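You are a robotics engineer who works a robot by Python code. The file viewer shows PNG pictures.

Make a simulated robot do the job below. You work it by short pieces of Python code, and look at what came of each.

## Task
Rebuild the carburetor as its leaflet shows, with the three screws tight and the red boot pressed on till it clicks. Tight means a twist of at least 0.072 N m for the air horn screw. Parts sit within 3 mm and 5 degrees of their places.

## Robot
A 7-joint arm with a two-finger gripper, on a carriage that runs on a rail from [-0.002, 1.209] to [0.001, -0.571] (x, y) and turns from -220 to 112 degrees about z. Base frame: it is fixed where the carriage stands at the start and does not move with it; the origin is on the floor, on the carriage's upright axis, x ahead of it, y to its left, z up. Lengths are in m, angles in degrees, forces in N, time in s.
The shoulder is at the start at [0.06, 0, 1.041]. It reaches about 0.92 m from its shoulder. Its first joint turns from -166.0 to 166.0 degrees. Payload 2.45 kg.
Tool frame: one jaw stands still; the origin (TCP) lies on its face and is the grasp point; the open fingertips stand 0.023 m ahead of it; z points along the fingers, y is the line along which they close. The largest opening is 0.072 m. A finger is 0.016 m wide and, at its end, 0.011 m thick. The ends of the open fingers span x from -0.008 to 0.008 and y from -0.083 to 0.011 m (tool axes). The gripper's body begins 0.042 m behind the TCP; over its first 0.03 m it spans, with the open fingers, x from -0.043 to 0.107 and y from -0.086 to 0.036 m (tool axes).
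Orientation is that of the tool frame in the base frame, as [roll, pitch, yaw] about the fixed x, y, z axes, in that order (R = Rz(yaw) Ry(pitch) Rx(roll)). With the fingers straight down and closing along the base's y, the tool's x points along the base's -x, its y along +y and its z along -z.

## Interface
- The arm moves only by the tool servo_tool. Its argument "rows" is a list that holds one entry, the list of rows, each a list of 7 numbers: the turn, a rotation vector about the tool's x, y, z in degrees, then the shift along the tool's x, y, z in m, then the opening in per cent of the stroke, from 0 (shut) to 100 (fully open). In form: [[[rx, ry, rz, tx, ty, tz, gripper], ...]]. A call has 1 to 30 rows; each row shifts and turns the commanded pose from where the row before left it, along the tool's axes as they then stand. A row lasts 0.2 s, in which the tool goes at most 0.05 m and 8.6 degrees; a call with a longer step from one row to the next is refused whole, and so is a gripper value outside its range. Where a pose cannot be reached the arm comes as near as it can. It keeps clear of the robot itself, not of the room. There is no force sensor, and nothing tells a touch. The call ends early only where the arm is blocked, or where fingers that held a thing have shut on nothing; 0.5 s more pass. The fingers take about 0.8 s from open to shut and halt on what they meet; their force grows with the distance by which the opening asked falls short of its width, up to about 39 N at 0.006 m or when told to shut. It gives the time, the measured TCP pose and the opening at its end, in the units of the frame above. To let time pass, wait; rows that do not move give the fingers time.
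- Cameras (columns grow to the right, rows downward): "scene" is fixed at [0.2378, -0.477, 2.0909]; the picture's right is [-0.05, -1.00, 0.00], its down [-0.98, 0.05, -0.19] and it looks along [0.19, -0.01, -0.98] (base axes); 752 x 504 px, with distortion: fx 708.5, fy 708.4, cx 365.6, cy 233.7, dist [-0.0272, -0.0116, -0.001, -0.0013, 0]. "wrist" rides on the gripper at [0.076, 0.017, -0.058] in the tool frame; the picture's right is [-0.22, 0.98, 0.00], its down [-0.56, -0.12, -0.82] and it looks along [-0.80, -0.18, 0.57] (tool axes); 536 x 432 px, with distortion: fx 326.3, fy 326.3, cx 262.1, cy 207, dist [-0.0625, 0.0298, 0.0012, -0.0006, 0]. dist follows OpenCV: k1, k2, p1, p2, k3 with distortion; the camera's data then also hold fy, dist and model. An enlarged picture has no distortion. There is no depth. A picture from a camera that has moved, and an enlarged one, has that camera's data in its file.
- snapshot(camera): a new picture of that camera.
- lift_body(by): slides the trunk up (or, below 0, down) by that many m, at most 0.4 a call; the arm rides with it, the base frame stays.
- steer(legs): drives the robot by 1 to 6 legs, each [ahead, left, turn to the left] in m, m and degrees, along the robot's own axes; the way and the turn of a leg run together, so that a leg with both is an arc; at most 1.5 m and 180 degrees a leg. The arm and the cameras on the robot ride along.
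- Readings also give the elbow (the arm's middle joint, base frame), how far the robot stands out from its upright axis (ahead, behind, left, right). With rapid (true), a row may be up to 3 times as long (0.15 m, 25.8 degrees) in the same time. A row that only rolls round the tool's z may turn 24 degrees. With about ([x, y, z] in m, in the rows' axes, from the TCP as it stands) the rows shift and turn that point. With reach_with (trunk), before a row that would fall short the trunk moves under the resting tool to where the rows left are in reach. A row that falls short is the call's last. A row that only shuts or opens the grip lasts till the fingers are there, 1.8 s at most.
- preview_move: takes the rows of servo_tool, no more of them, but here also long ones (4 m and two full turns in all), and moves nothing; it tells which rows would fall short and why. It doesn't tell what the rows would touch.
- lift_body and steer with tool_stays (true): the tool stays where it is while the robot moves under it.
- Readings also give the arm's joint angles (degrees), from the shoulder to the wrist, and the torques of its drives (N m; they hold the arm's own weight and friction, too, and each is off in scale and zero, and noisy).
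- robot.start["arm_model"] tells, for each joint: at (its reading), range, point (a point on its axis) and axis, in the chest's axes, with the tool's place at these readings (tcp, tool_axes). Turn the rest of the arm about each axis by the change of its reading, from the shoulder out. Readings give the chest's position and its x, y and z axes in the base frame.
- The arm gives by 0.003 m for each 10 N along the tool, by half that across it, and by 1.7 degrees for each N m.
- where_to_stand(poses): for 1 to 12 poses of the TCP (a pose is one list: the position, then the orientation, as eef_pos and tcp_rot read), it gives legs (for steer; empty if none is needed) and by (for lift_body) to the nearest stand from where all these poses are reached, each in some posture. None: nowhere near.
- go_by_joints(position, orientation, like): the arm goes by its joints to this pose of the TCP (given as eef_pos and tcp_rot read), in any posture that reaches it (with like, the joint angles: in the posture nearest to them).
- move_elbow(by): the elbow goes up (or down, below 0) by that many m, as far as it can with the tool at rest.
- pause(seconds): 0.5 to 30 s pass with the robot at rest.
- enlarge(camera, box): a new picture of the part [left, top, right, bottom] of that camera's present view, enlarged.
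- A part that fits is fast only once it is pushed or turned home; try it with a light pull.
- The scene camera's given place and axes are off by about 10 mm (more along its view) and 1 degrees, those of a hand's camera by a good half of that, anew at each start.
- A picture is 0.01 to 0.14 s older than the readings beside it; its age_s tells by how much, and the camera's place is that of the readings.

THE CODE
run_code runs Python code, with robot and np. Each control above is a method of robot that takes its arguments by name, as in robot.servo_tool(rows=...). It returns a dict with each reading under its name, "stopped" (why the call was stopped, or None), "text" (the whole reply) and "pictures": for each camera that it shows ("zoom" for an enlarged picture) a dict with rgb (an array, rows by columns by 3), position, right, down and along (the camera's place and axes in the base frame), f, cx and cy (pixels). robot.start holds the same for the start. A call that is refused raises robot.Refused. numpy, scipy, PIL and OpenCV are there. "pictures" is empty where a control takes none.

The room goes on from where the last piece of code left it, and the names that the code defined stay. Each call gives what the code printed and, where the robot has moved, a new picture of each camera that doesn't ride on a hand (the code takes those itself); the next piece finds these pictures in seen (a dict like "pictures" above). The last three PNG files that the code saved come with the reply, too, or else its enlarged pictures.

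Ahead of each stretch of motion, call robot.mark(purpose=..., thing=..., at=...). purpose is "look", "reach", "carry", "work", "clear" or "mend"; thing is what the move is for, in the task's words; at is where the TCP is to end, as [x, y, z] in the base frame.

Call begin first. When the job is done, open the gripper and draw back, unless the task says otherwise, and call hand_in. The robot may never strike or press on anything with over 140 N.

Request:
begin()

```text
The code runs in /workdir/runs/start0.
time: 0.0
eef_pos: [0.0729, -0.4688, 1.199]
tcp_rot: [179.9, -0.1, 180.0]
opening: 0.0719
joint angles: [82.1, 15.7, -8.3, 88.6, -24.5, 90.5, -117.4]
joint torques: [1.69, -22.35, -0.06, -9.27, 0.18, -0.08, 0.02]
elbow: [0.0781, -0.1452, 1.4203]
trunk travel left (down, up): [-0.524, 0.066]
robot x, y, heading: [-0.0001, 0.0017, -0.2]
stands out: [0.218, 0.228, 1.419, 0.781]
chest position: [-0.0003, -0.0003, 1.0401]
chest axes: [[1.0, 0.0, 0.0], [0.0, 1.0, 0.0], [0.0, 0.0, 1.0]]
at 0 s; pictures: scene
```

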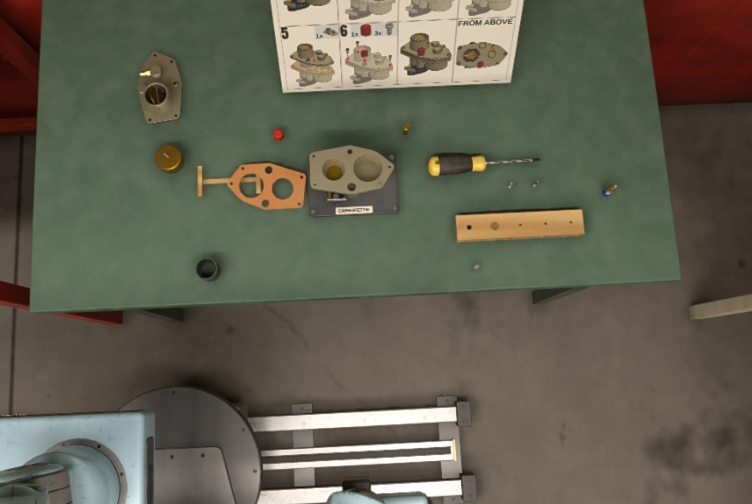

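```python
from PIL import Image
import json
print({k:(v if k!='pictures' else list(v)) for k,v in robot.start.items()})
def save(p,name):
    Image.fromarray(p['rgb']).save(name)
r=robot.enlarge(camera='scene',box=[260,0,530,110]); z=r['pictures']['zoom']; print({k:v for k,v in z.items() if k!='rgb'}, z['rgb'].shape); save(z,'a.png')
r=robot.enlarge(camera='scene',box=[120,30,420,230]); save(r['pictures']['zoom'],'b.png')
r=robot.enlarge(camera='scene',box=[380,100,650,280]); save(r['pictures']['zoom'],'c.png')
```

```text
{'stopped': None, 'text': 'time: 0.0\neef_pos: [0.0729, -0.4688, 1.199]\ntcp_rot: [179.9, -0.1, 180.0]\nopening: 0.0719\njoint angles: [82.1, 15.7, -8.3, 88.6, -24.5, 90.5, -117.4]\njoint torques: [1.69, -22.35, -0.06, -9.27, 0.18, -0.08, 0.02]\nelbow: [0.0781, -0.1452, 1.4203]\ntrunk travel left (down, up): [-0.524, 0.066]\nrobot x, y, heading: [-0.0001, 0.0017, -0.2]\nstands out: [0.218, 0.228, 1.419, 0.781]\nchest position: [-0.0003, -0.0003, 1.0401]\nchest axes: [[1.0, 0.0, 0.0], [0.0, 1.0, 0.0], [0.0, 0.0, 1.0]]', 'time': 0.0, 'eef_pos': [0.0729, -0.4688, 1.199], 'tcp_rot': [179.9, -0.1, 180.0], 'opening': 0.0719, 'joint angles': [82.1, 15.7, -8.3, 88.6, -24.5, 90.5, -117.4], 'joint torques': [1.69, -22.35, -0.06, -9.27, 0.18, -0.08, 0.02], 'elbow': [0.0781, -0.1452, 1.4203], 'trunk travel left (down, up)': [-0.524, 0.066], 'robot x, y, heading': [-0.0001, 0.0017, -0.2], 'stands out': [0.218, 0.228, 1.419, 0.781], 'chest position': [-0.0003, -0.0003, 1.0401], 'chest axes': [[1.0, 0.0, 0.0], [0.0, 1.0, 0.0], [0.0, 0.0, 1.0]], 'pictures': ['scene', 'wrist'], 'arm_model': {'at': [82.1, 15.68, -8.29, 88.59, -24.46, 90.49, -117.42], 'range': [[-164.0, 164.0], [-84.0, 118.0], [-147.0, 147.0], [2.0, 147.0], [-164.0, 164.0], [-164.0, 164.0], [-172.0, 172.0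]], 'point': [[0.06, 0.0, -0.1684], [0.06, 0.0, 0.0], [0.0645, -0.0326, 0.1172], [0.0746, -0.1455, 0.3805], [0.0749, -0.2554, 0.3924], [0.0725, -0.4692, 0.3387], [0.0725, -0.4692, 0.2687]], 'axis': [[0.0, 0.0, -1.0], [0.9905, 0.1374, 0.0], [0.0371, -0.2676, 0.9628], [0.9992, -0.0016, -0.039], [-0.011, -0.9698, -0.2436], [0.7687, -0.3988, -0.5001], [0.0001, 0.0, -1.0]], 'slides': [False, False, False, False, False, False, False], 'tcp': [0.0725, -0.4692, 0.1571], 'tool_axes': [[-1.0, 0.0, -0.0001], [0.0, 1.0, 0.0], [0.0001, 0.0, -1.0]]}}
{'position': array([ 0.2378, -0.477 ,  2.0909]), 'right': array([-0.0496, -0.9988,  0.    ]), 'down': array([-0.9811,  0.0488, -0.1875]), 'along': array([ 0.1873, -0.0093, -0.9823]), 'f': 1965.3, 'cx': 293.3, 'cy': 748.8, 'age_s': 0.095} (503, 752, 3)
at 0 s; pictures: a.png, b.png, c.png
```

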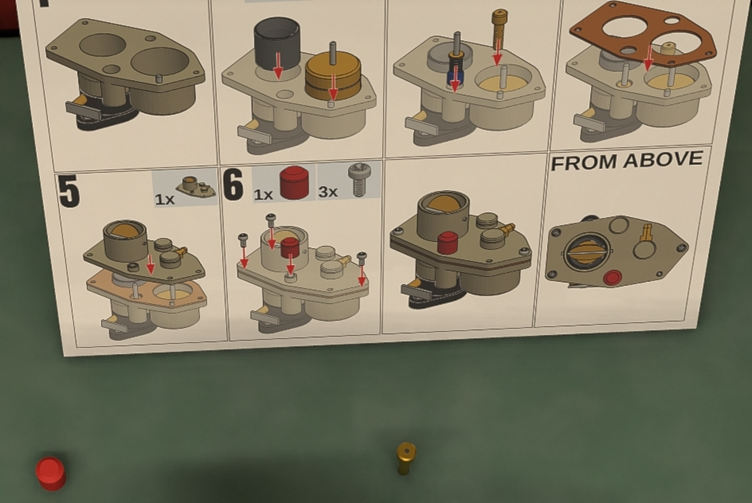

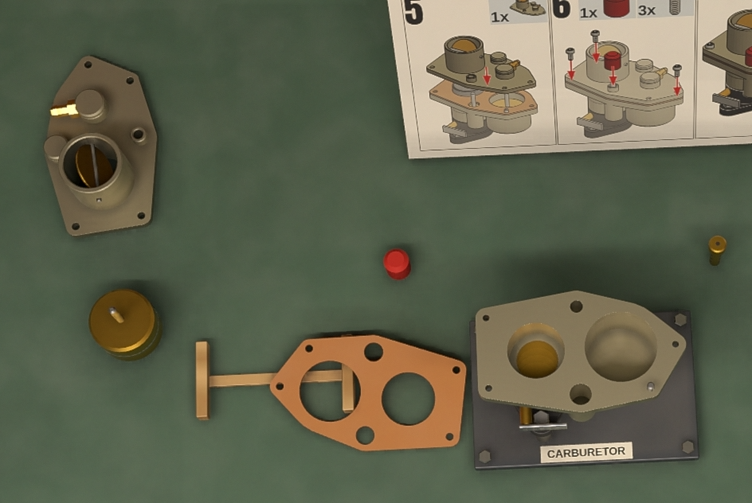

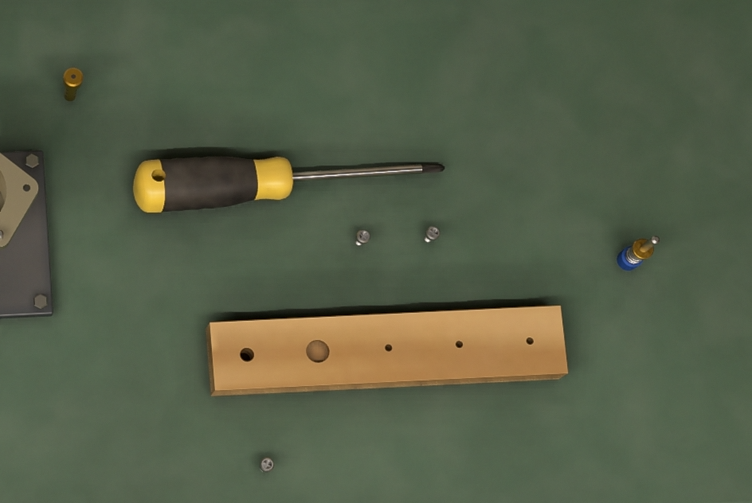

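```python
def zoom(box,name=None,cam='scene'):
    r=robot.enlarge(camera=cam,box=box); z=r['pictures']['zoom']
    if name: save(z,name)
    return z
zoom([265,0,400,95],'a.png');zoom([390,0,525,95],'b.png')
save(robot.start['pictures']['wrist'],'c.png')
print({k:v for k,v in robot.start['pictures']['wrist'].items() if k!='rgb'})
print({k:v for k,v in robot.start['pictures']['scene'].items() if k!='rgb'})
```

```text
{'position': array([-0.0014, -0.4537,  1.2548]), 'right': array([ 2.163e-01,  9.763e-01, -5.000e-04]), 'down': array([ 0.5601, -0.1237,  0.8191]), 'along': array([ 0.7997, -0.1775, -0.5737]), 'f': 326.3, 'cx': 262.1, 'cy': 207.0, 'fy': 326.3, 'dist': array([-0.0625,  0.0298,  0.0012, -0.0006,  0.    ]), 'model': 'radial', 'age_s': 0.118}
{'position': array([ 0.2378, -0.477 ,  2.0909]), 'right': array([-0.0496, -0.9988,  0.    ]), 'down': array([-0.9811,  0.0488, -0.1875]), 'along': array([ 0.1873, -0.0093, -0.9823]), 'f': 708.5, 'cx': 365.6, 'cy': 233.7, 'fy': 708.4, 'dist': array([-0.0272, -0.0116, -0.001 , -0.0013,  0.    ]), 'model': 'radial', 'age_s': 0.095}
at 0 s; pictures: a.png, b.png, c.png
```

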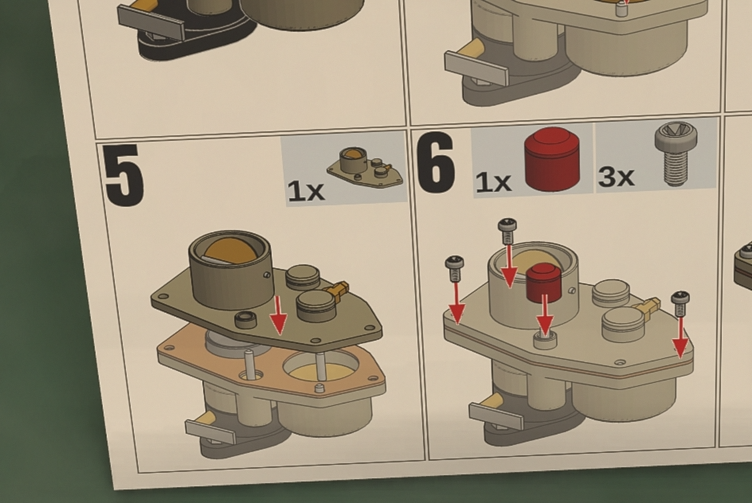

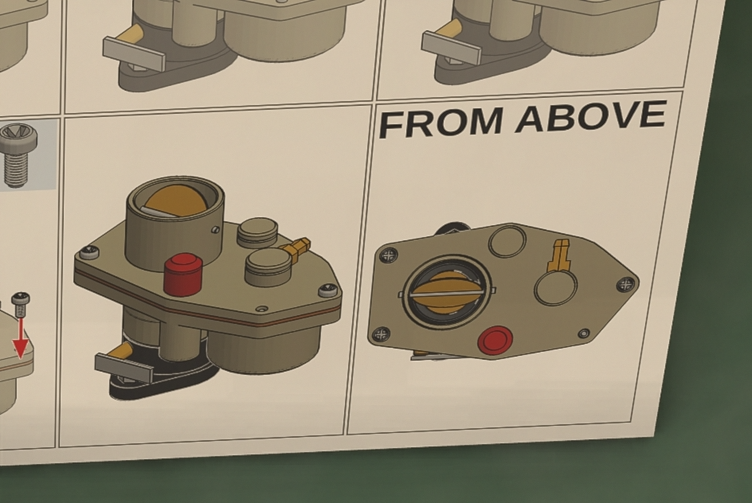

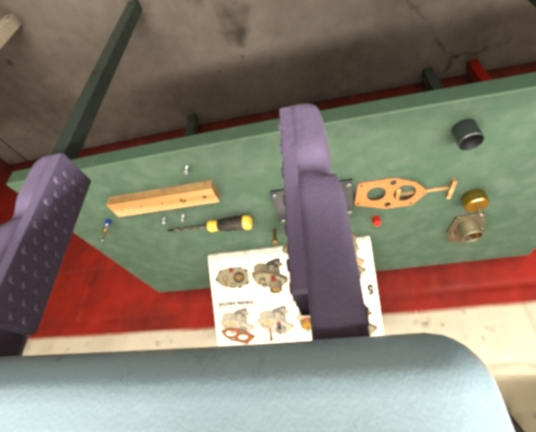

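```python
z=zoom([195,225,395,360],None,'wrist'); Image.fromarray(z['rgb'][::-1,::-1]).save('a.png'); print({k:v for k,v in z.items() if k!='rgb'})
zoom([270,0,395,45],'b.png');zoom([395,0,520,45],'c.png')
```

```text
{'position': array([-0.0014, -0.4537,  1.2548]), 'right': array([ 2.163e-01,  9.763e-01, -5.000e-04]), 'down': array([ 0.5601, -0.1237,  0.8191]), 'along': array([ 0.7997, -0.1775, -0.5737]), 'f': 859.2, 'cx': 178.7, 'cy': -12.0, 'age_s': 0.118}
at 0 s; pictures: a.png, b.png, c.png
```

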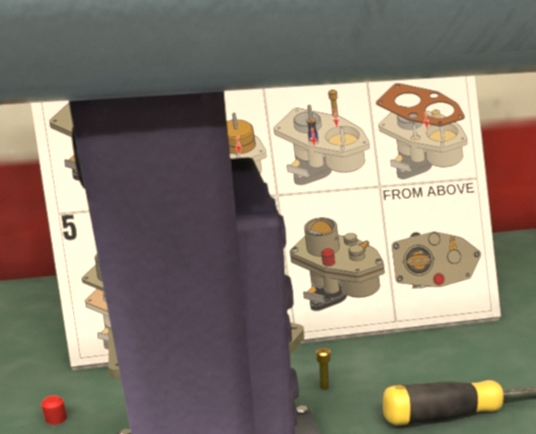

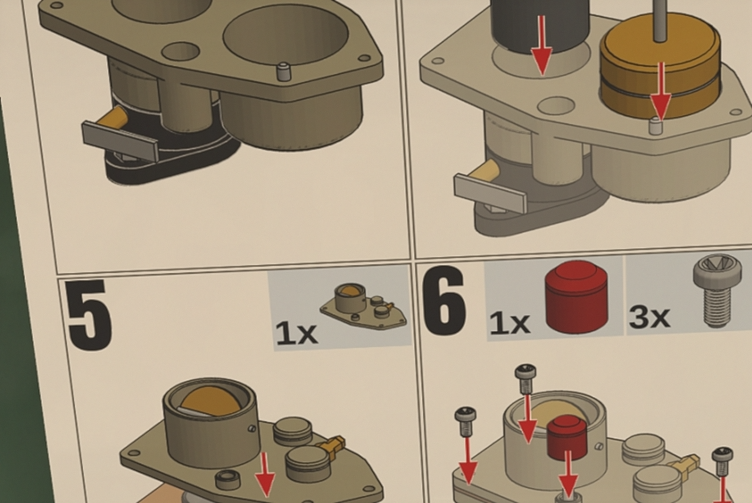

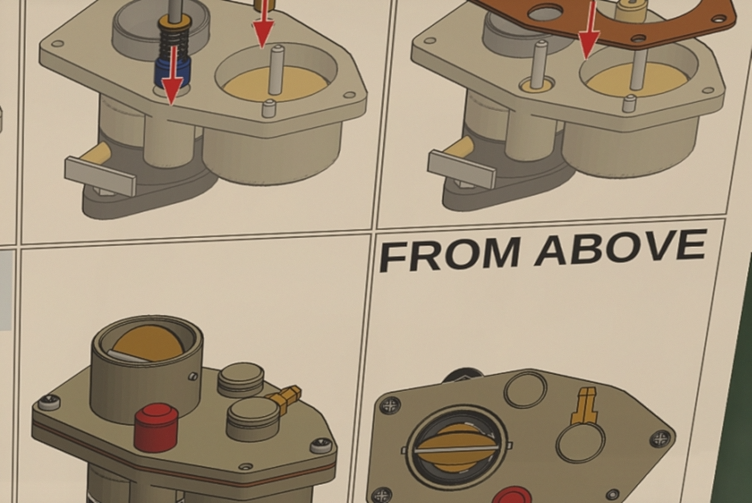

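```python
Z={}
def zc(cx,cy,w=124,cam='scene',name=None):
    h=w*2/3 if cam=='scene' else w*432/536
    return zoom([int(cx-w/2),int(cy-h/2),int(cx+w/2),int(cy+h/2)],name,cam)
Z['body']=zc(352,182,name='a.png');Z['gasket']=zc(252,185,name='b.png');Z['horn']=zc(160,88,name='c.png')
for k in Z: print({kk:v for kk,v in Z[k].items() if kk in('f','cx','cy')})
```

```text
{'f': 4291.9, 'cx': 458.1, 'cy': 568.0}
{'f': 4290.5, 'cx': 1064.1, 'cy': 549.7}
{'f': 4260.2, 'cx': 1615.7, 'cy': 1133.5}
at 0 s; pictures: a.png, b.png, c.png
```

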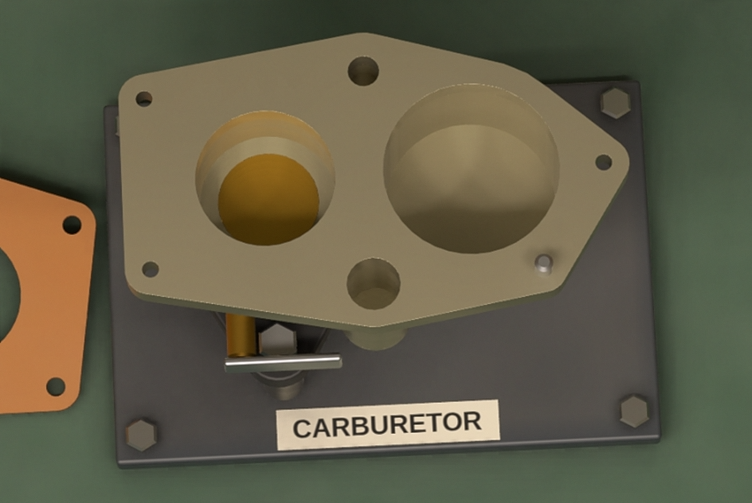

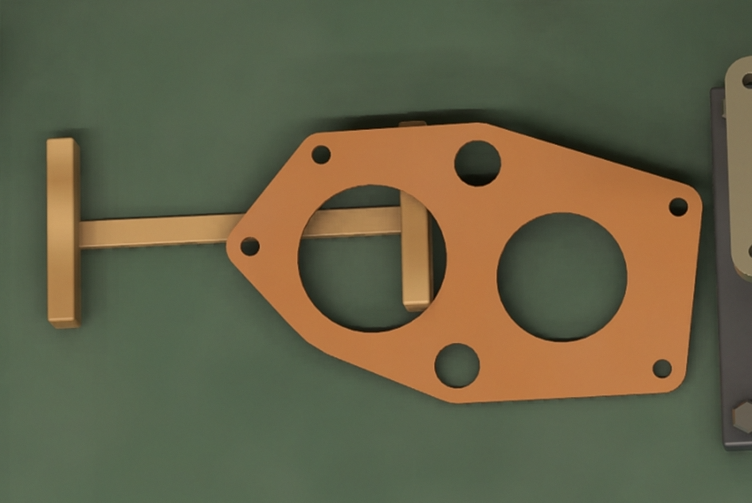

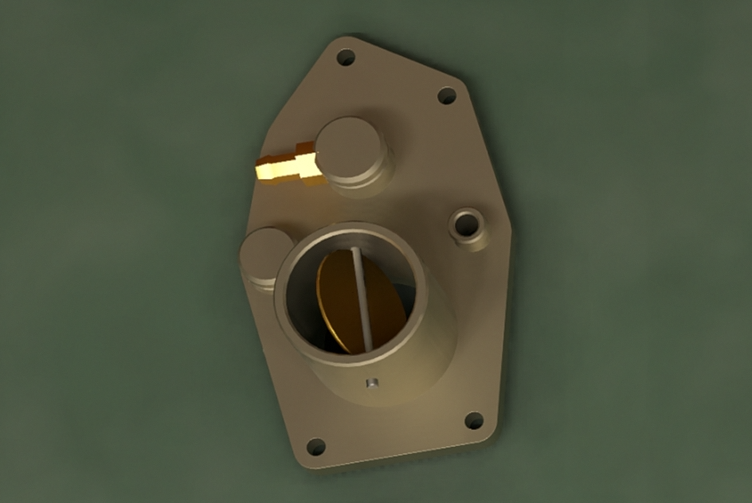

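```python
Z['float']=zc(222,150,150,name='a.png');Z['vent']=zc(208,268,name='b.png');Z['driver']=zc(485,172,name='c.png')
for k in Z: print({kk:v for kk,v in Z[k].items() if kk in('f','cx','cy')})
```

```text
{'f': 4291.9, 'cx': 458.1, 'cy': 568.0}
{'f': 4290.5, 'cx': 1064.1, 'cy': 549.7}
{'f': 4260.2, 'cx': 1615.7, 'cy': 1133.5}
{'f': 3541.5, 'cx': 1094.6, 'cy': 670.6}
{'f': 4281.4, 'cx': 1329.8, 'cy': 46.3}
{'f': 4278.4, 'cx': -347.1, 'cy': 627.9}
at 0 s; pictures: a.png, b.png, c.png
```

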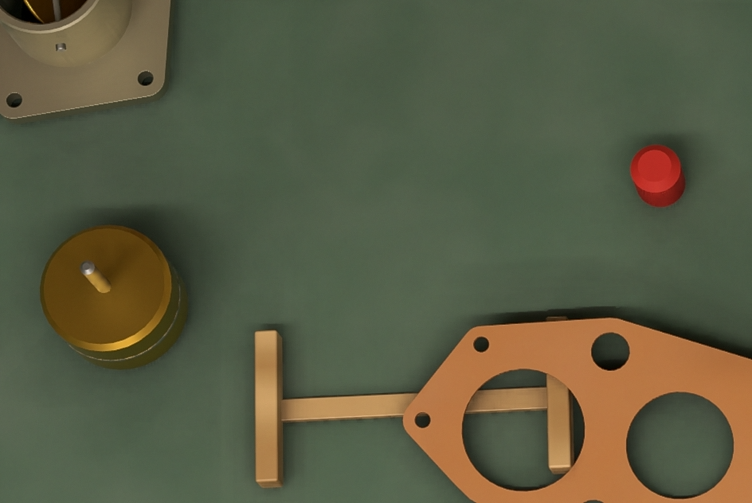

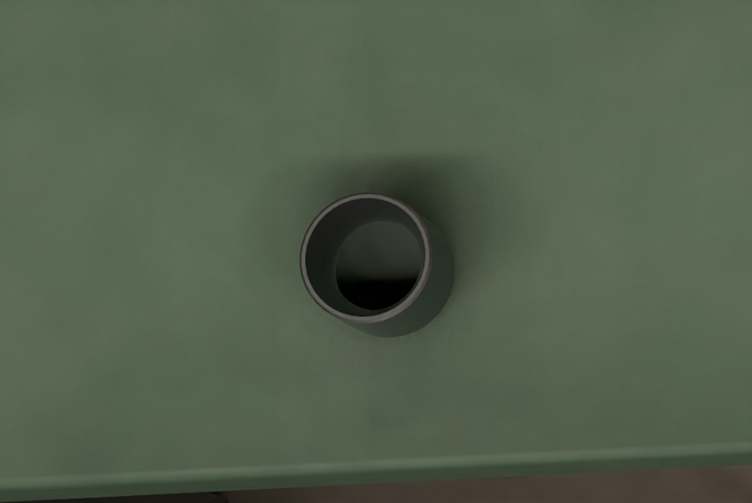

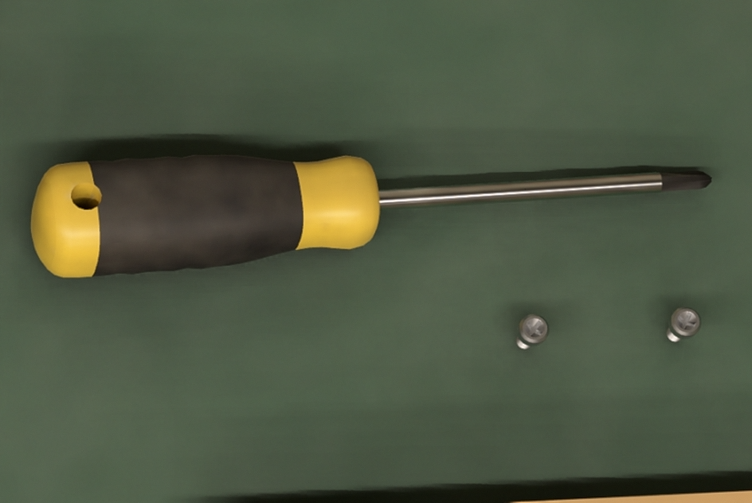

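```python
Z['pl']=zc(580,200,name='a.png');Z['rack']=zc(500,240,name='b.png');Z['jet']=zc(406,130,name='c.png')
for k in Z: print({kk:v for kk,v in Z[k].items() if kk in('f','cx','cy')})
```

```text
{'f': 4291.9, 'cx': 458.1, 'cy': 568.0}
{'f': 4290.5, 'cx': 1064.1, 'cy': 549.7}
{'f': 4260.2, 'cx': 1615.7, 'cy': 1133.5}
{'f': 3541.5, 'cx': 1094.6, 'cy': 670.6}
{'f': 4281.4, 'cx': 1329.8, 'cy': 46.3}
{'f': 4278.4, 'cx': -347.1, 'cy': 627.9}
{'f': 4248.2, 'cx': -916.0, 'cy': 457.2}
{'f': 4275.3, 'cx': -437.3, 'cy': 216.3}
{'f': 4282.8, 'cx': 130.9, 'cy': 882.1}
at 0 s; pictures: a.png, b.png, c.png
```

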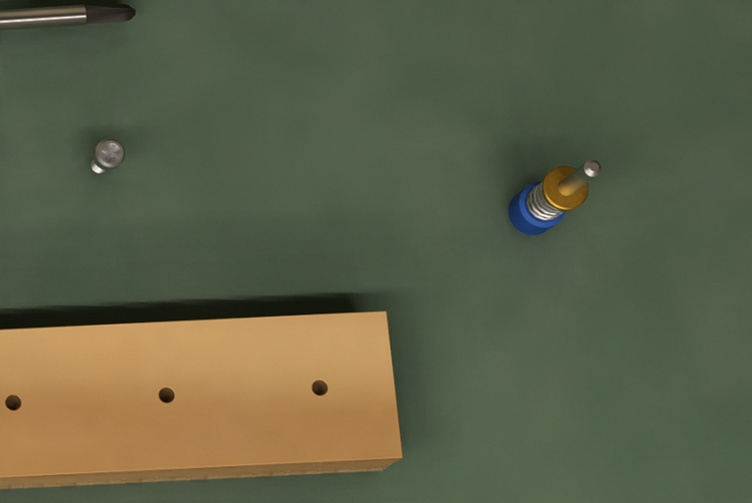

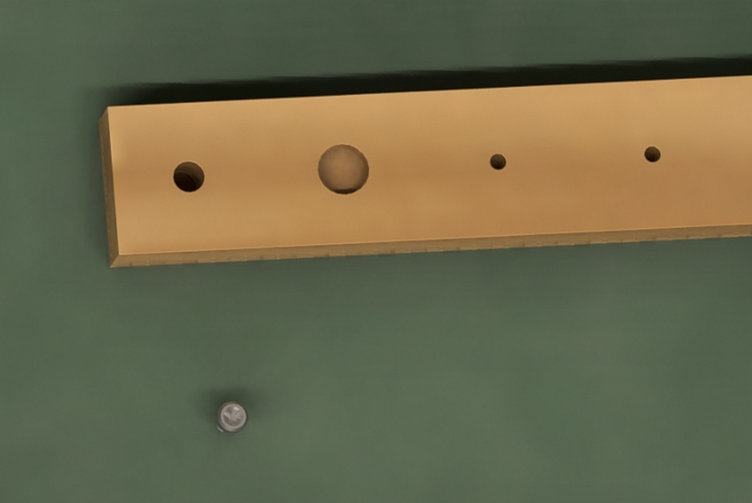

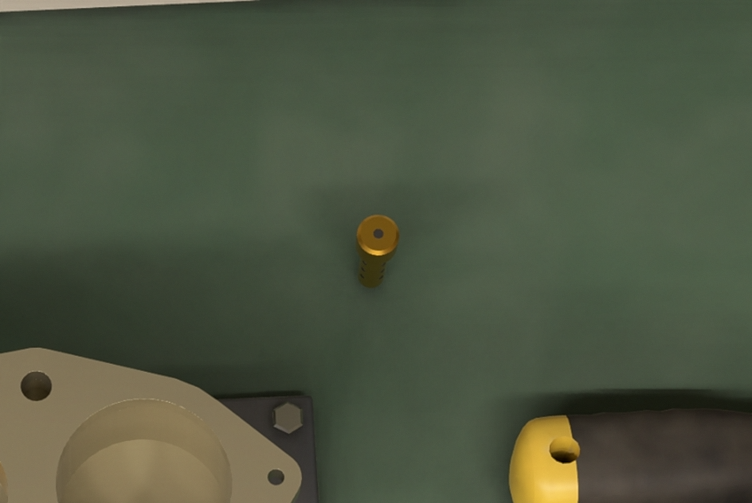

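```python
W={}
def zw(cx,cy,w=90,name=None,flip=True):
    z=zc(cx,cy,w,'wrist')
    if name: Image.fromarray(z['rgb'][::-1,::-1] if flip else z['rgb']).resize((1072,864),Image.BICUBIC).save(name)
    return z
W['gasket']=zw(405,195,120,name='a.png');W['horn']=zw(470,210,name='b.png');W['vent']=zw(468,135,name='c.png')
for k in W: print({kk:v for kk,v in W[k].items() if kk in('f','cx','cy')},W[k]['rgb'].shape)
```

```text
{'f': 1404.6, 'cx': -358.4, 'cy': 272.7} (434, 536, 3)
{'f': 1836.6, 'cx': -930.8, 'cy': 203.8} (434, 536, 3)
{'f': 1823.4, 'cx': -913.2, 'cy': 634.6} (434, 536, 3)
at 0 s; pictures: a.png, b.png, c.png
```

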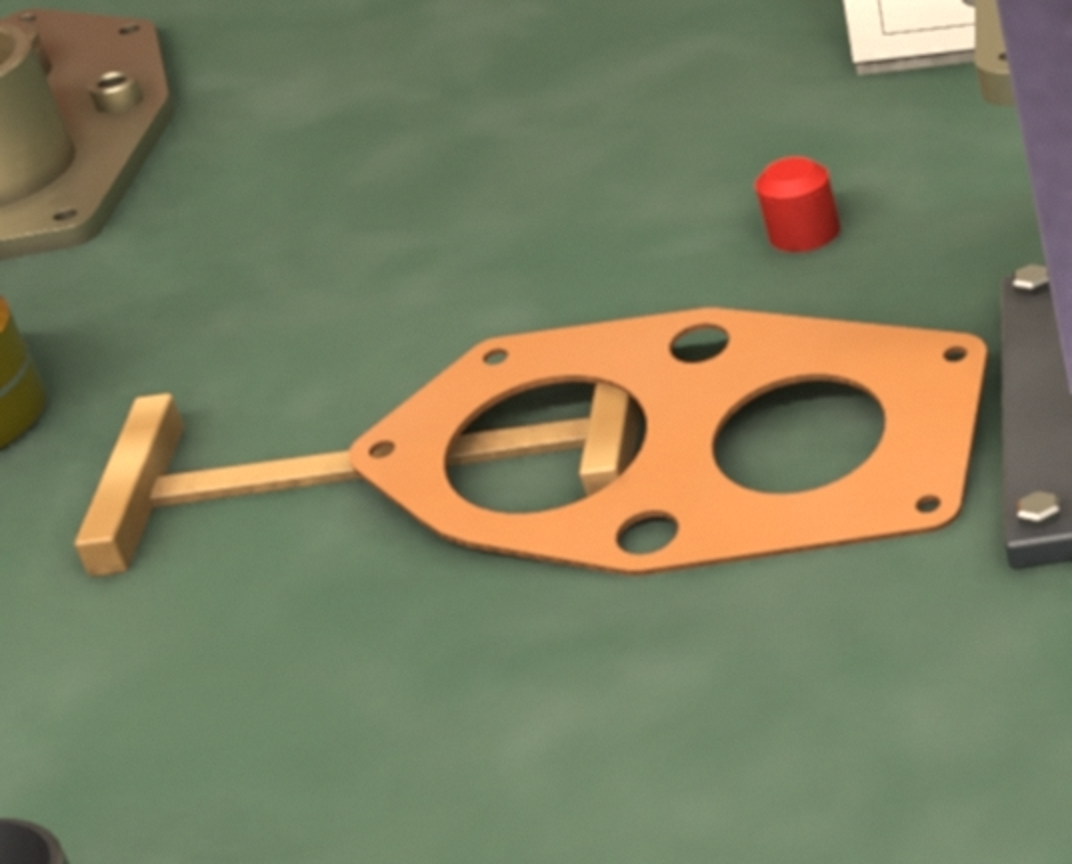

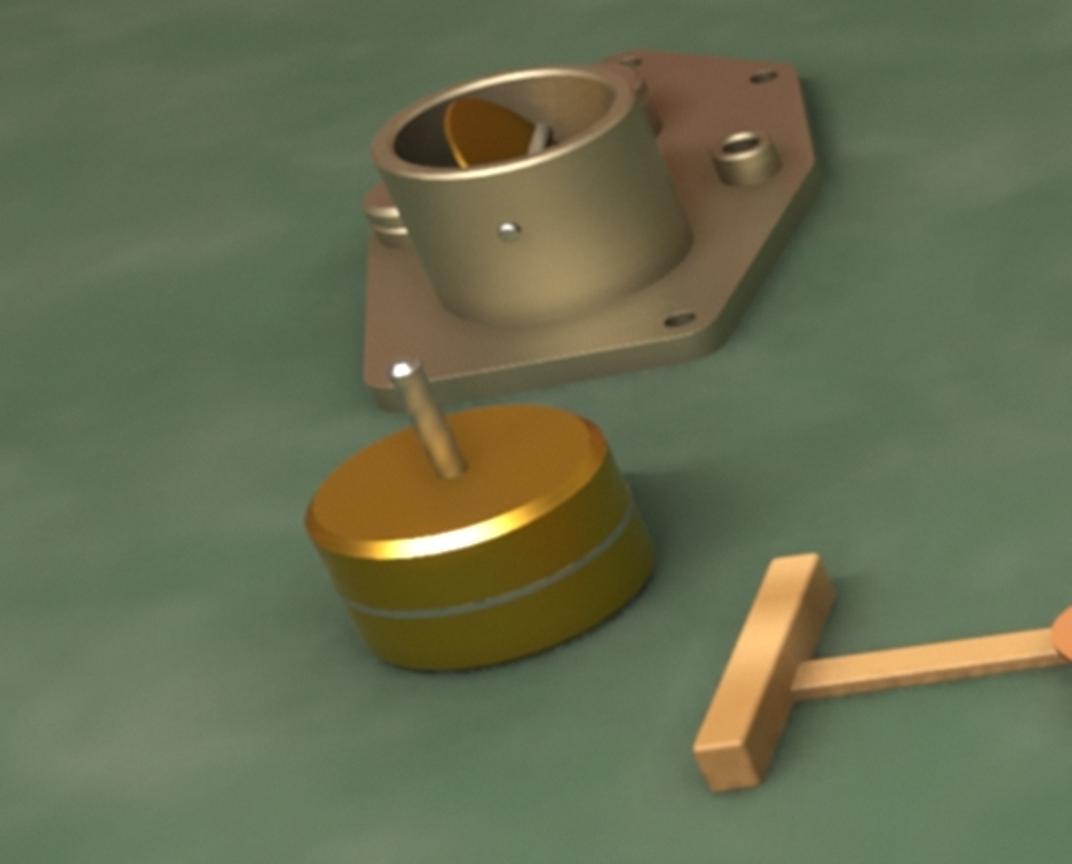

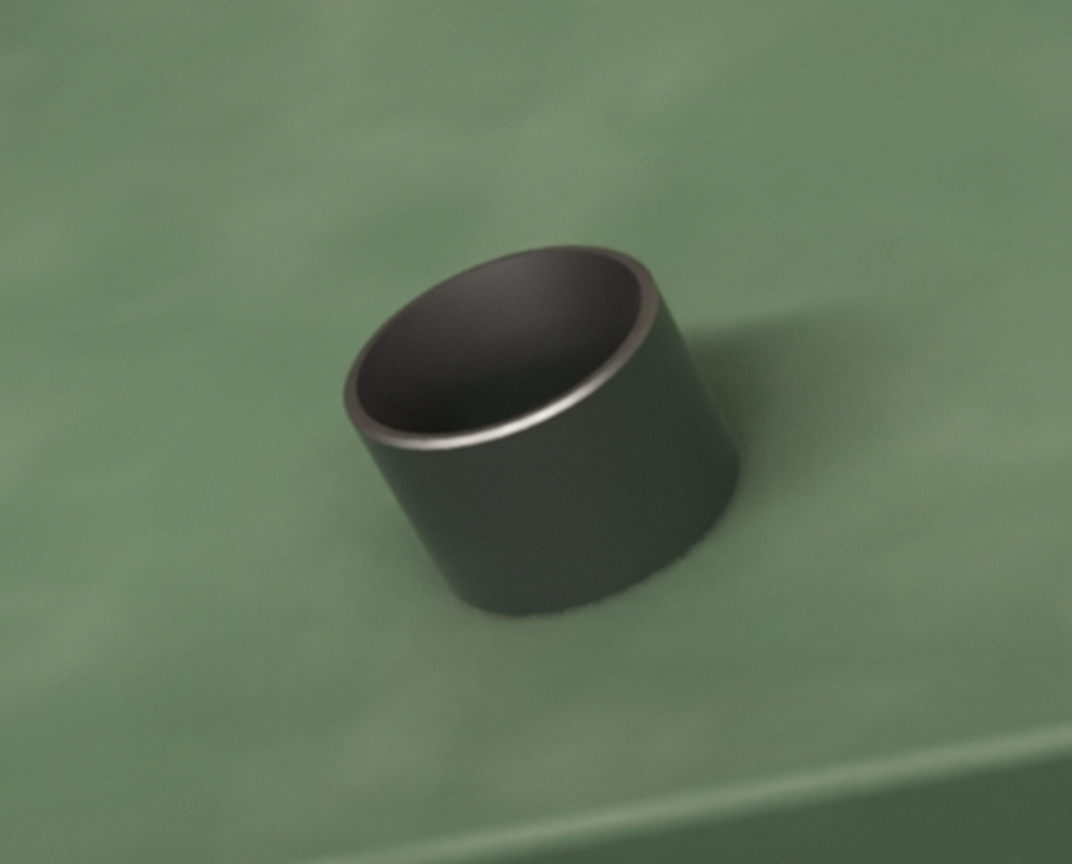

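```python
W['driver']=zw(208,220,110,name='a.png');W['pl']=zw(125,215,name='b.png');W['jet']=zw(270,220,name='c.png');W['s3']=zw(186,180)
for k in W: print({kk:v for kk,v in W[k].items() if kk in('f','cx','cy')},W[k]['rgb'].shape)
```

```text
{'f': 1404.6, 'cx': -358.4, 'cy': 272.7} (434, 536, 3)
{'f': 1836.6, 'cx': -930.8, 'cy': 203.8} (434, 536, 3)
{'f': 1823.4, 'cx': -913.2, 'cy': 634.6} (434, 536, 3)
{'f': 1578.2, 'cx': 531.4, 'cy': 156.2} (434, 536, 3)
{'f': 1887.5, 'cx': 1070.9, 'cy': 173.5} (434, 536, 3)
{'f': 1933.7, 'cx': 220.7, 'cy': 142.5} (434, 536, 3)
{'f': 1917.6, 'cx': 718.6, 'cy': 380.7} (434, 536, 3)
at 0 s; pictures: a.png, b.png, c.png
```

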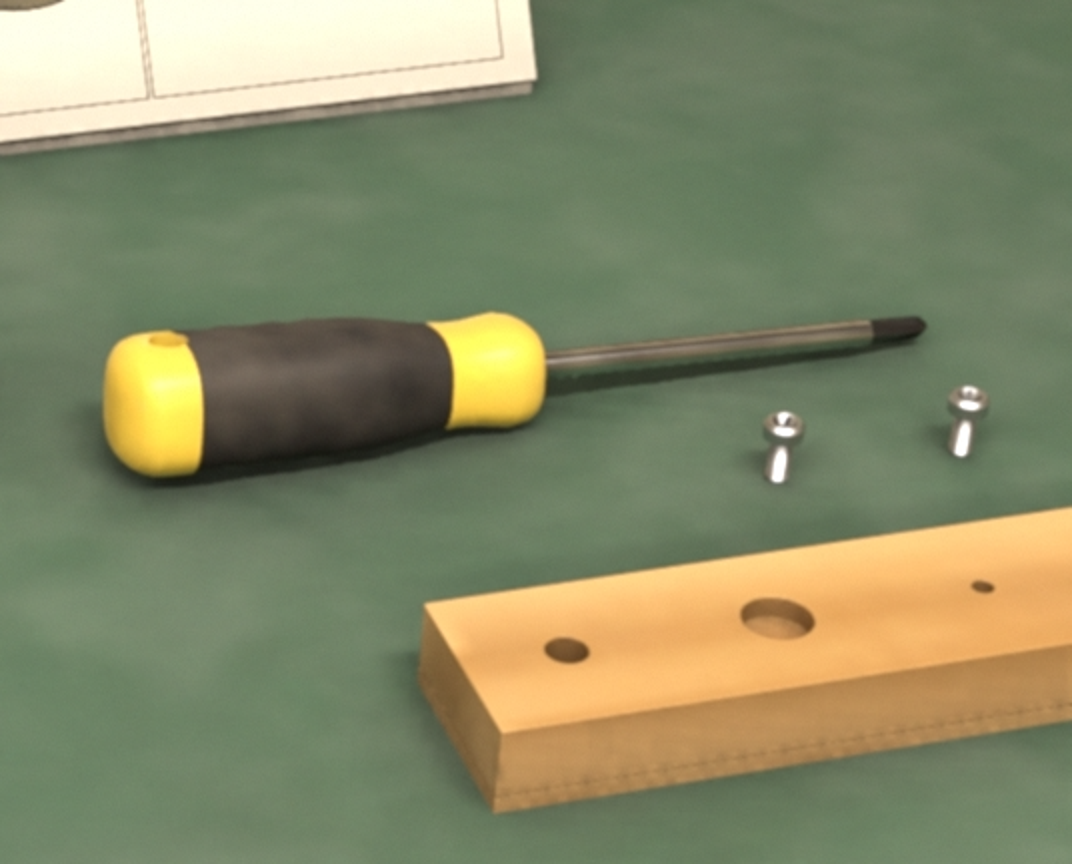

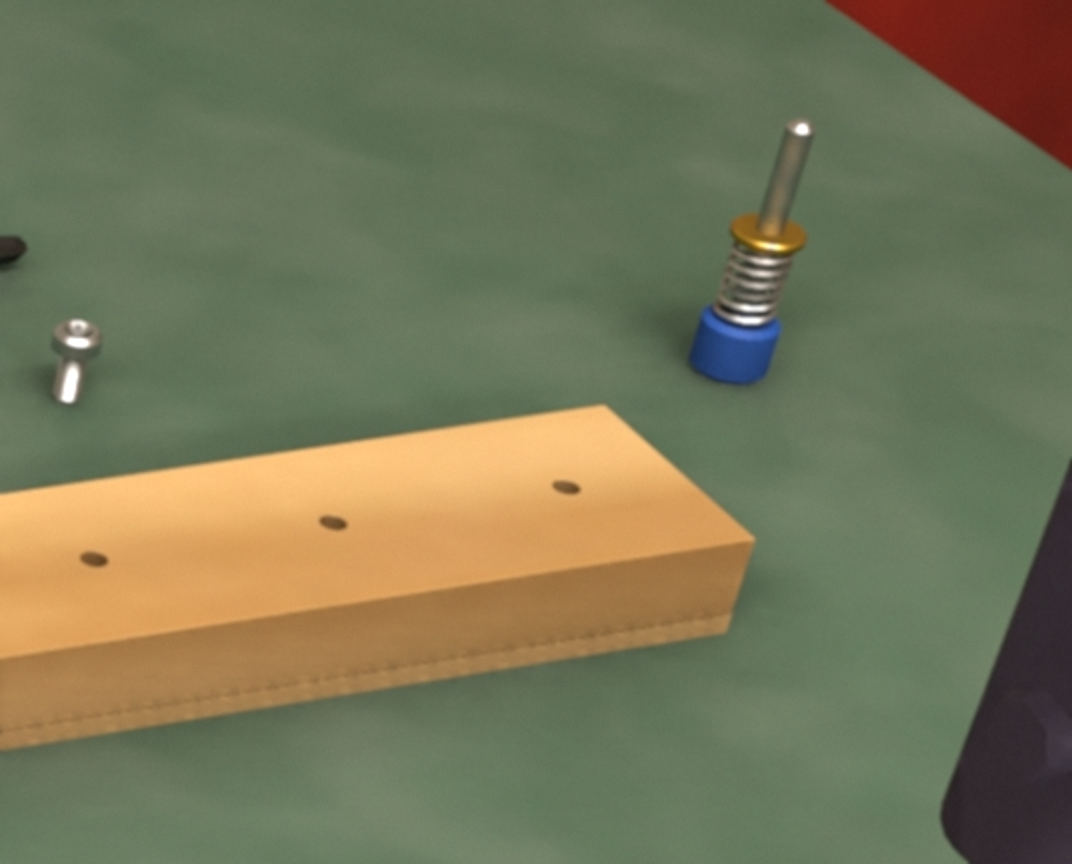

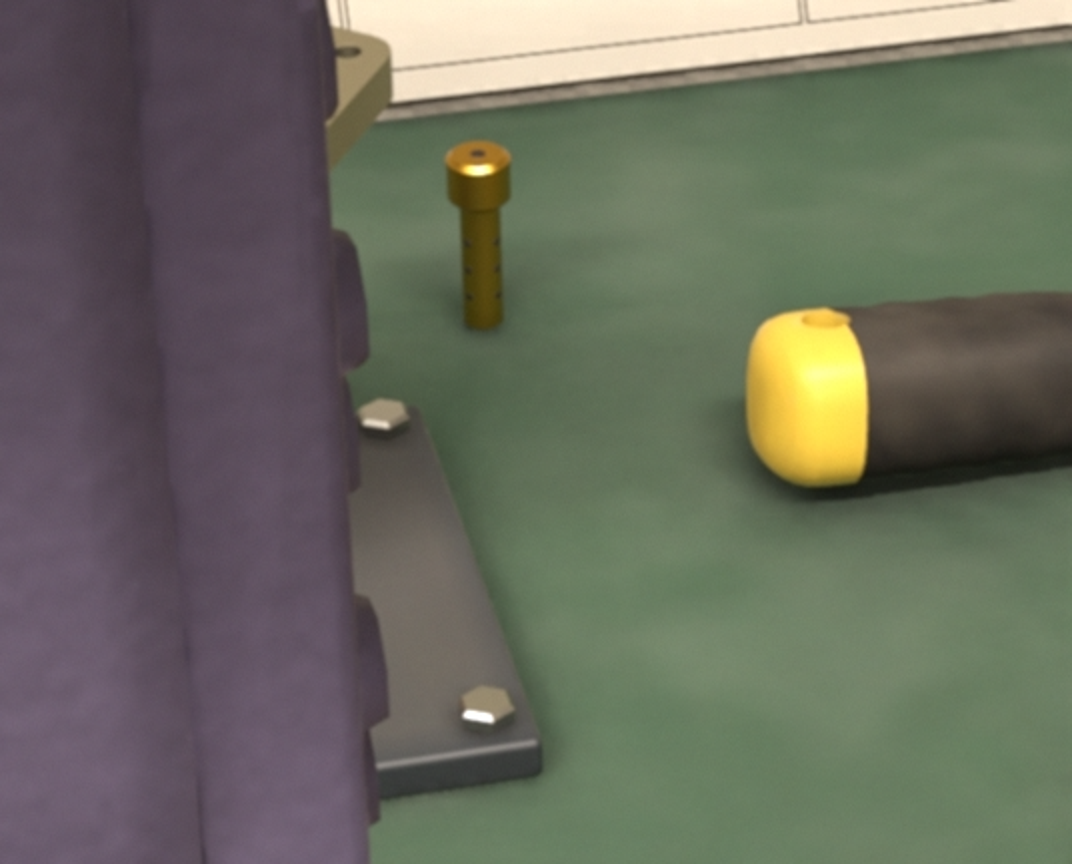

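```python
from scipy.spatial.transform import Rotation as Rot
from scipy.optimize import least_squares
import cv2
np.set_printoptions(precision=4,suppress=True,linewidth=160)
def camR(p):
    M=np.array([p['right'],p['down'],p['along']]).T
    U,S,Vt=np.linalg.svd(M); return U@Vt
def meta(p): return dict(pos=np.array(p['position'],float),R=camR(p),f=p['f'],cx=p['cx'],cy=p['cy'])
OBS=[] # (name, cam, meta, u, v, sigma_px)
def so(n,k,u,v,s=1.0): OBS.append((n,'s',meta(Z[k]),u,v,s))
def unflip(x,y,sh=(434,536)): return sh[1]-1-((x+.5)*sh[1]/1072-.5), sh[0]-1-((y+.5)*sh[0]/864-.5)
def wof(n,k,x,y,s=1.0): OBS.append((n,'w',meta(W[k]),*unflip(x,y),s))
for n,a,b in [('g_tip',(249,246),(381,449)),('g_dow',(321,154),(495,356)),('g_up',(477.5,163),(699,342)),('g_lo',(457,365),(647,532)),('g_ru',(678,206.5),(955,353)),('g_rl',(662,368.5),(928,504))]:
    so(n,'gasket',*a);wof(n,'gasket',*b)
for n,a,b in [('h_tip',(345.5,57),(630,62)),('h_dow',(446.5,95.5),(763,76)),('h_lr',(474,420.5),(679,319)),('h_boss',(466,224),(741,145))]:
    so(n,'horn',*a);wof(n,'horn',*b)
so('f_pin','float',88,269);wof('f_pin','horn',404,370)
so('boot','float',654,164);wof('boot','gasket',793,171,2)
so('s1','driver',534,327);wof('s1','driver',784,420);so('s2','driver',685,321);wof('s2','driver',968,395)
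for n,a,b in [('r1',(188.5,176.5),(566,650)),('r2',(343,169),(777,618)),('r3',(498,161.5),(982,586))]:
    so(n,'rack',*a);wof(n,'driver',*b)
for n,a,b in [('r3',(13,402),(93,559)),('r4',(166,395),(333,523)),('r5',(319.5,387.5),(566,487)),('p_top',(592,168),(799,127)),('rc1',(386.5,311.5),(606,405)),('rc2',(402,457),(754,539))]:
    so(n,'pl',*a);wof(n,'pl',*b)
so('jet','jet',378,233);wof('jet','jet',478,153)
so('b1','body',615,102);wof('b1','jet',383,410);so('b2','body',634,410);wof('b2','jet',487,701)
so('B_tip','body',603.5,162);wof('B_tip','jet',346,51)
so('d_tip','driver',711,180);wof('d_tip','driver',925,326)
so('v_top','vent',365,258);wof('v_top','vent',501,346,2)
def corr(cam,m,P):
    q=P[0:6] if cam=='s' else P[6:12]
    return m['pos']+m['R']@q[:3], m['R']@Rot.from_rotvec(q[3:]).as_matrix()
def proj(cam,m,X,P=None):
    if P is None:P=CAL
    c,R=corr(cam,m,P); x=(np.asarray(X)-c)@R
    return np.stack([m['f']*x[...,0]/x[...,2]+m['cx'],m['f']*x[...,1]/x[...,2]+m['cy']],-1)
def ray(cam,m,u,v,P=None):
    if P is None:P=CAL
    c,R=corr(cam,m,P); d=R@np.array([(u-m['cx'])/m['f'],(v-m['cy'])/m['f'],1]); return c,d/np.linalg.norm(d)
def tri(rs):
    A=sum(np.eye(3)-np.outer(d,d) for c,d in rs); b=sum((np.eye(3)-np.outer(d,d))@c for c,d in rs); X=np.linalg.solve(A,b)
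    return X,[np.linalg.norm(np.cross(X-c,d)) for c,d in rs]
CAL=np.zeros(12)
names=sorted(set(o[0] for o in OBS))
for n in names:
    X,e=tri([ray(*o[1:5]) for o in OBS if o[0]==n]); print(n,X,np.array(e))
```

```text
B_tip [ 0.5635 -0.5322  0.9627] [0.0006 0.0006]
b1 [ 0.6109 -0.5421  0.8619] [0.0002 0.0002]
b2 [ 0.5167 -0.5433  0.8615] [0.0007 0.0007]
boot [ 0.6662 -0.3365  0.8641] [0.0018 0.0018]
d_tip [ 0.5919 -0.8116  0.862 ] [0.0009 0.0009]
f_pin [ 0.6258 -0.1378  0.8936] [0.0042 0.0042]
g_dow [ 0.6028 -0.2712  0.859 ] [0.0026 0.0026]
g_lo [ 0.5393 -0.3095  0.8479] [0.0018 0.0018]
g_rl [ 0.5353 -0.371   0.8483] [0.0011 0.0011]
g_ru [ 0.5823 -0.3779  0.8574] [0.0013 0.0013]
g_tip [ 0.5769 -0.2486  0.8539] [0.0026 0.0026]
g_up [ 0.5979 -0.3182  0.8592] [0.002 0.002]
h_boss [ 0.7748 -0.1449  0.8544] [0.0044 0.0044]
h_dow [ 0.8206 -0.1367  0.8476] [0.0047 0.0047]
h_lr [ 0.7133 -0.1459  0.8481] [0.0042 0.0042]
h_tip [ 0.8351 -0.1051  0.8472] [0.0047 0.0047]
jet [ 0.6577 -0.5701  0.8889] [0.0005 0.0005]
p_top [ 0.5243 -0.9241  0.9131] [0.0013 0.0013]
r1 [ 0.472  -0.6722  0.8739] [0.0017 0.0017]
r2 [ 0.4715 -0.7171  0.8752] [0.0019 0.0019]
r3 [ 0.4712 -0.7618  0.8765] [0.0019 0.002  0.0021 0.0019]
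r4 [ 0.4708 -0.8064  0.8776] [0.0021 0.0021]
r5 [ 0.4705 -0.8508  0.8789] [0.0021 0.0021]
rc1 [ 0.4921 -0.8725  0.8792] [0.002 0.002]
rc2 [ 0.4484 -0.8725  0.8797] [0.0023 0.0023]
s1 [ 0.547  -0.7532  0.871 ] [0.0014 0.0014]
s2 [ 0.5462 -0.7975  0.8722] [0.0015 0.0015]
v_top [ 0.4203 -0.2072  0.8766] [0.0028 0.0028]
at 0 s; pictures: none, as the robot has not moved
```

```python
W['ff']=zw(303,140,110,name='a.png',flip=False);W['mf']=zw(55,190,110,name='b.png',flip=False)
for k in ['ff','mf']: print({kk:v for kk,v in W[k].items() if kk in('f','cx','cy')})
for i in range(5):
    r=robot.snapshot(camera='wrist'); print({k:v for k,v in r.items() if k in('time','eef_pos','tcp_rot','opening','joint torques','joint angles')}, r['pictures']['wrist']['position'])
print(r['text'])
Image.fromarray(r['pictures']['wrist']['rgb']).resize((1072,864),Image.BICUBIC).save('c.png')
```

```text
{'f': 1564.1, 'cx': 69.0, 'cy': 544.2}
{'f': 1509.4, 'cx': 1247.8, 'cy': 301.6}
{} [-0.0014 -0.4537  1.2548]
{} [-0.0014 -0.4537  1.2548]
{} [-0.0014 -0.4537  1.2548]
{} [-0.0014 -0.4537  1.2548]
{} [-0.0014 -0.4537  1.2548]
taken
at 0 s; pictures: a.png, b.png, c.png
```

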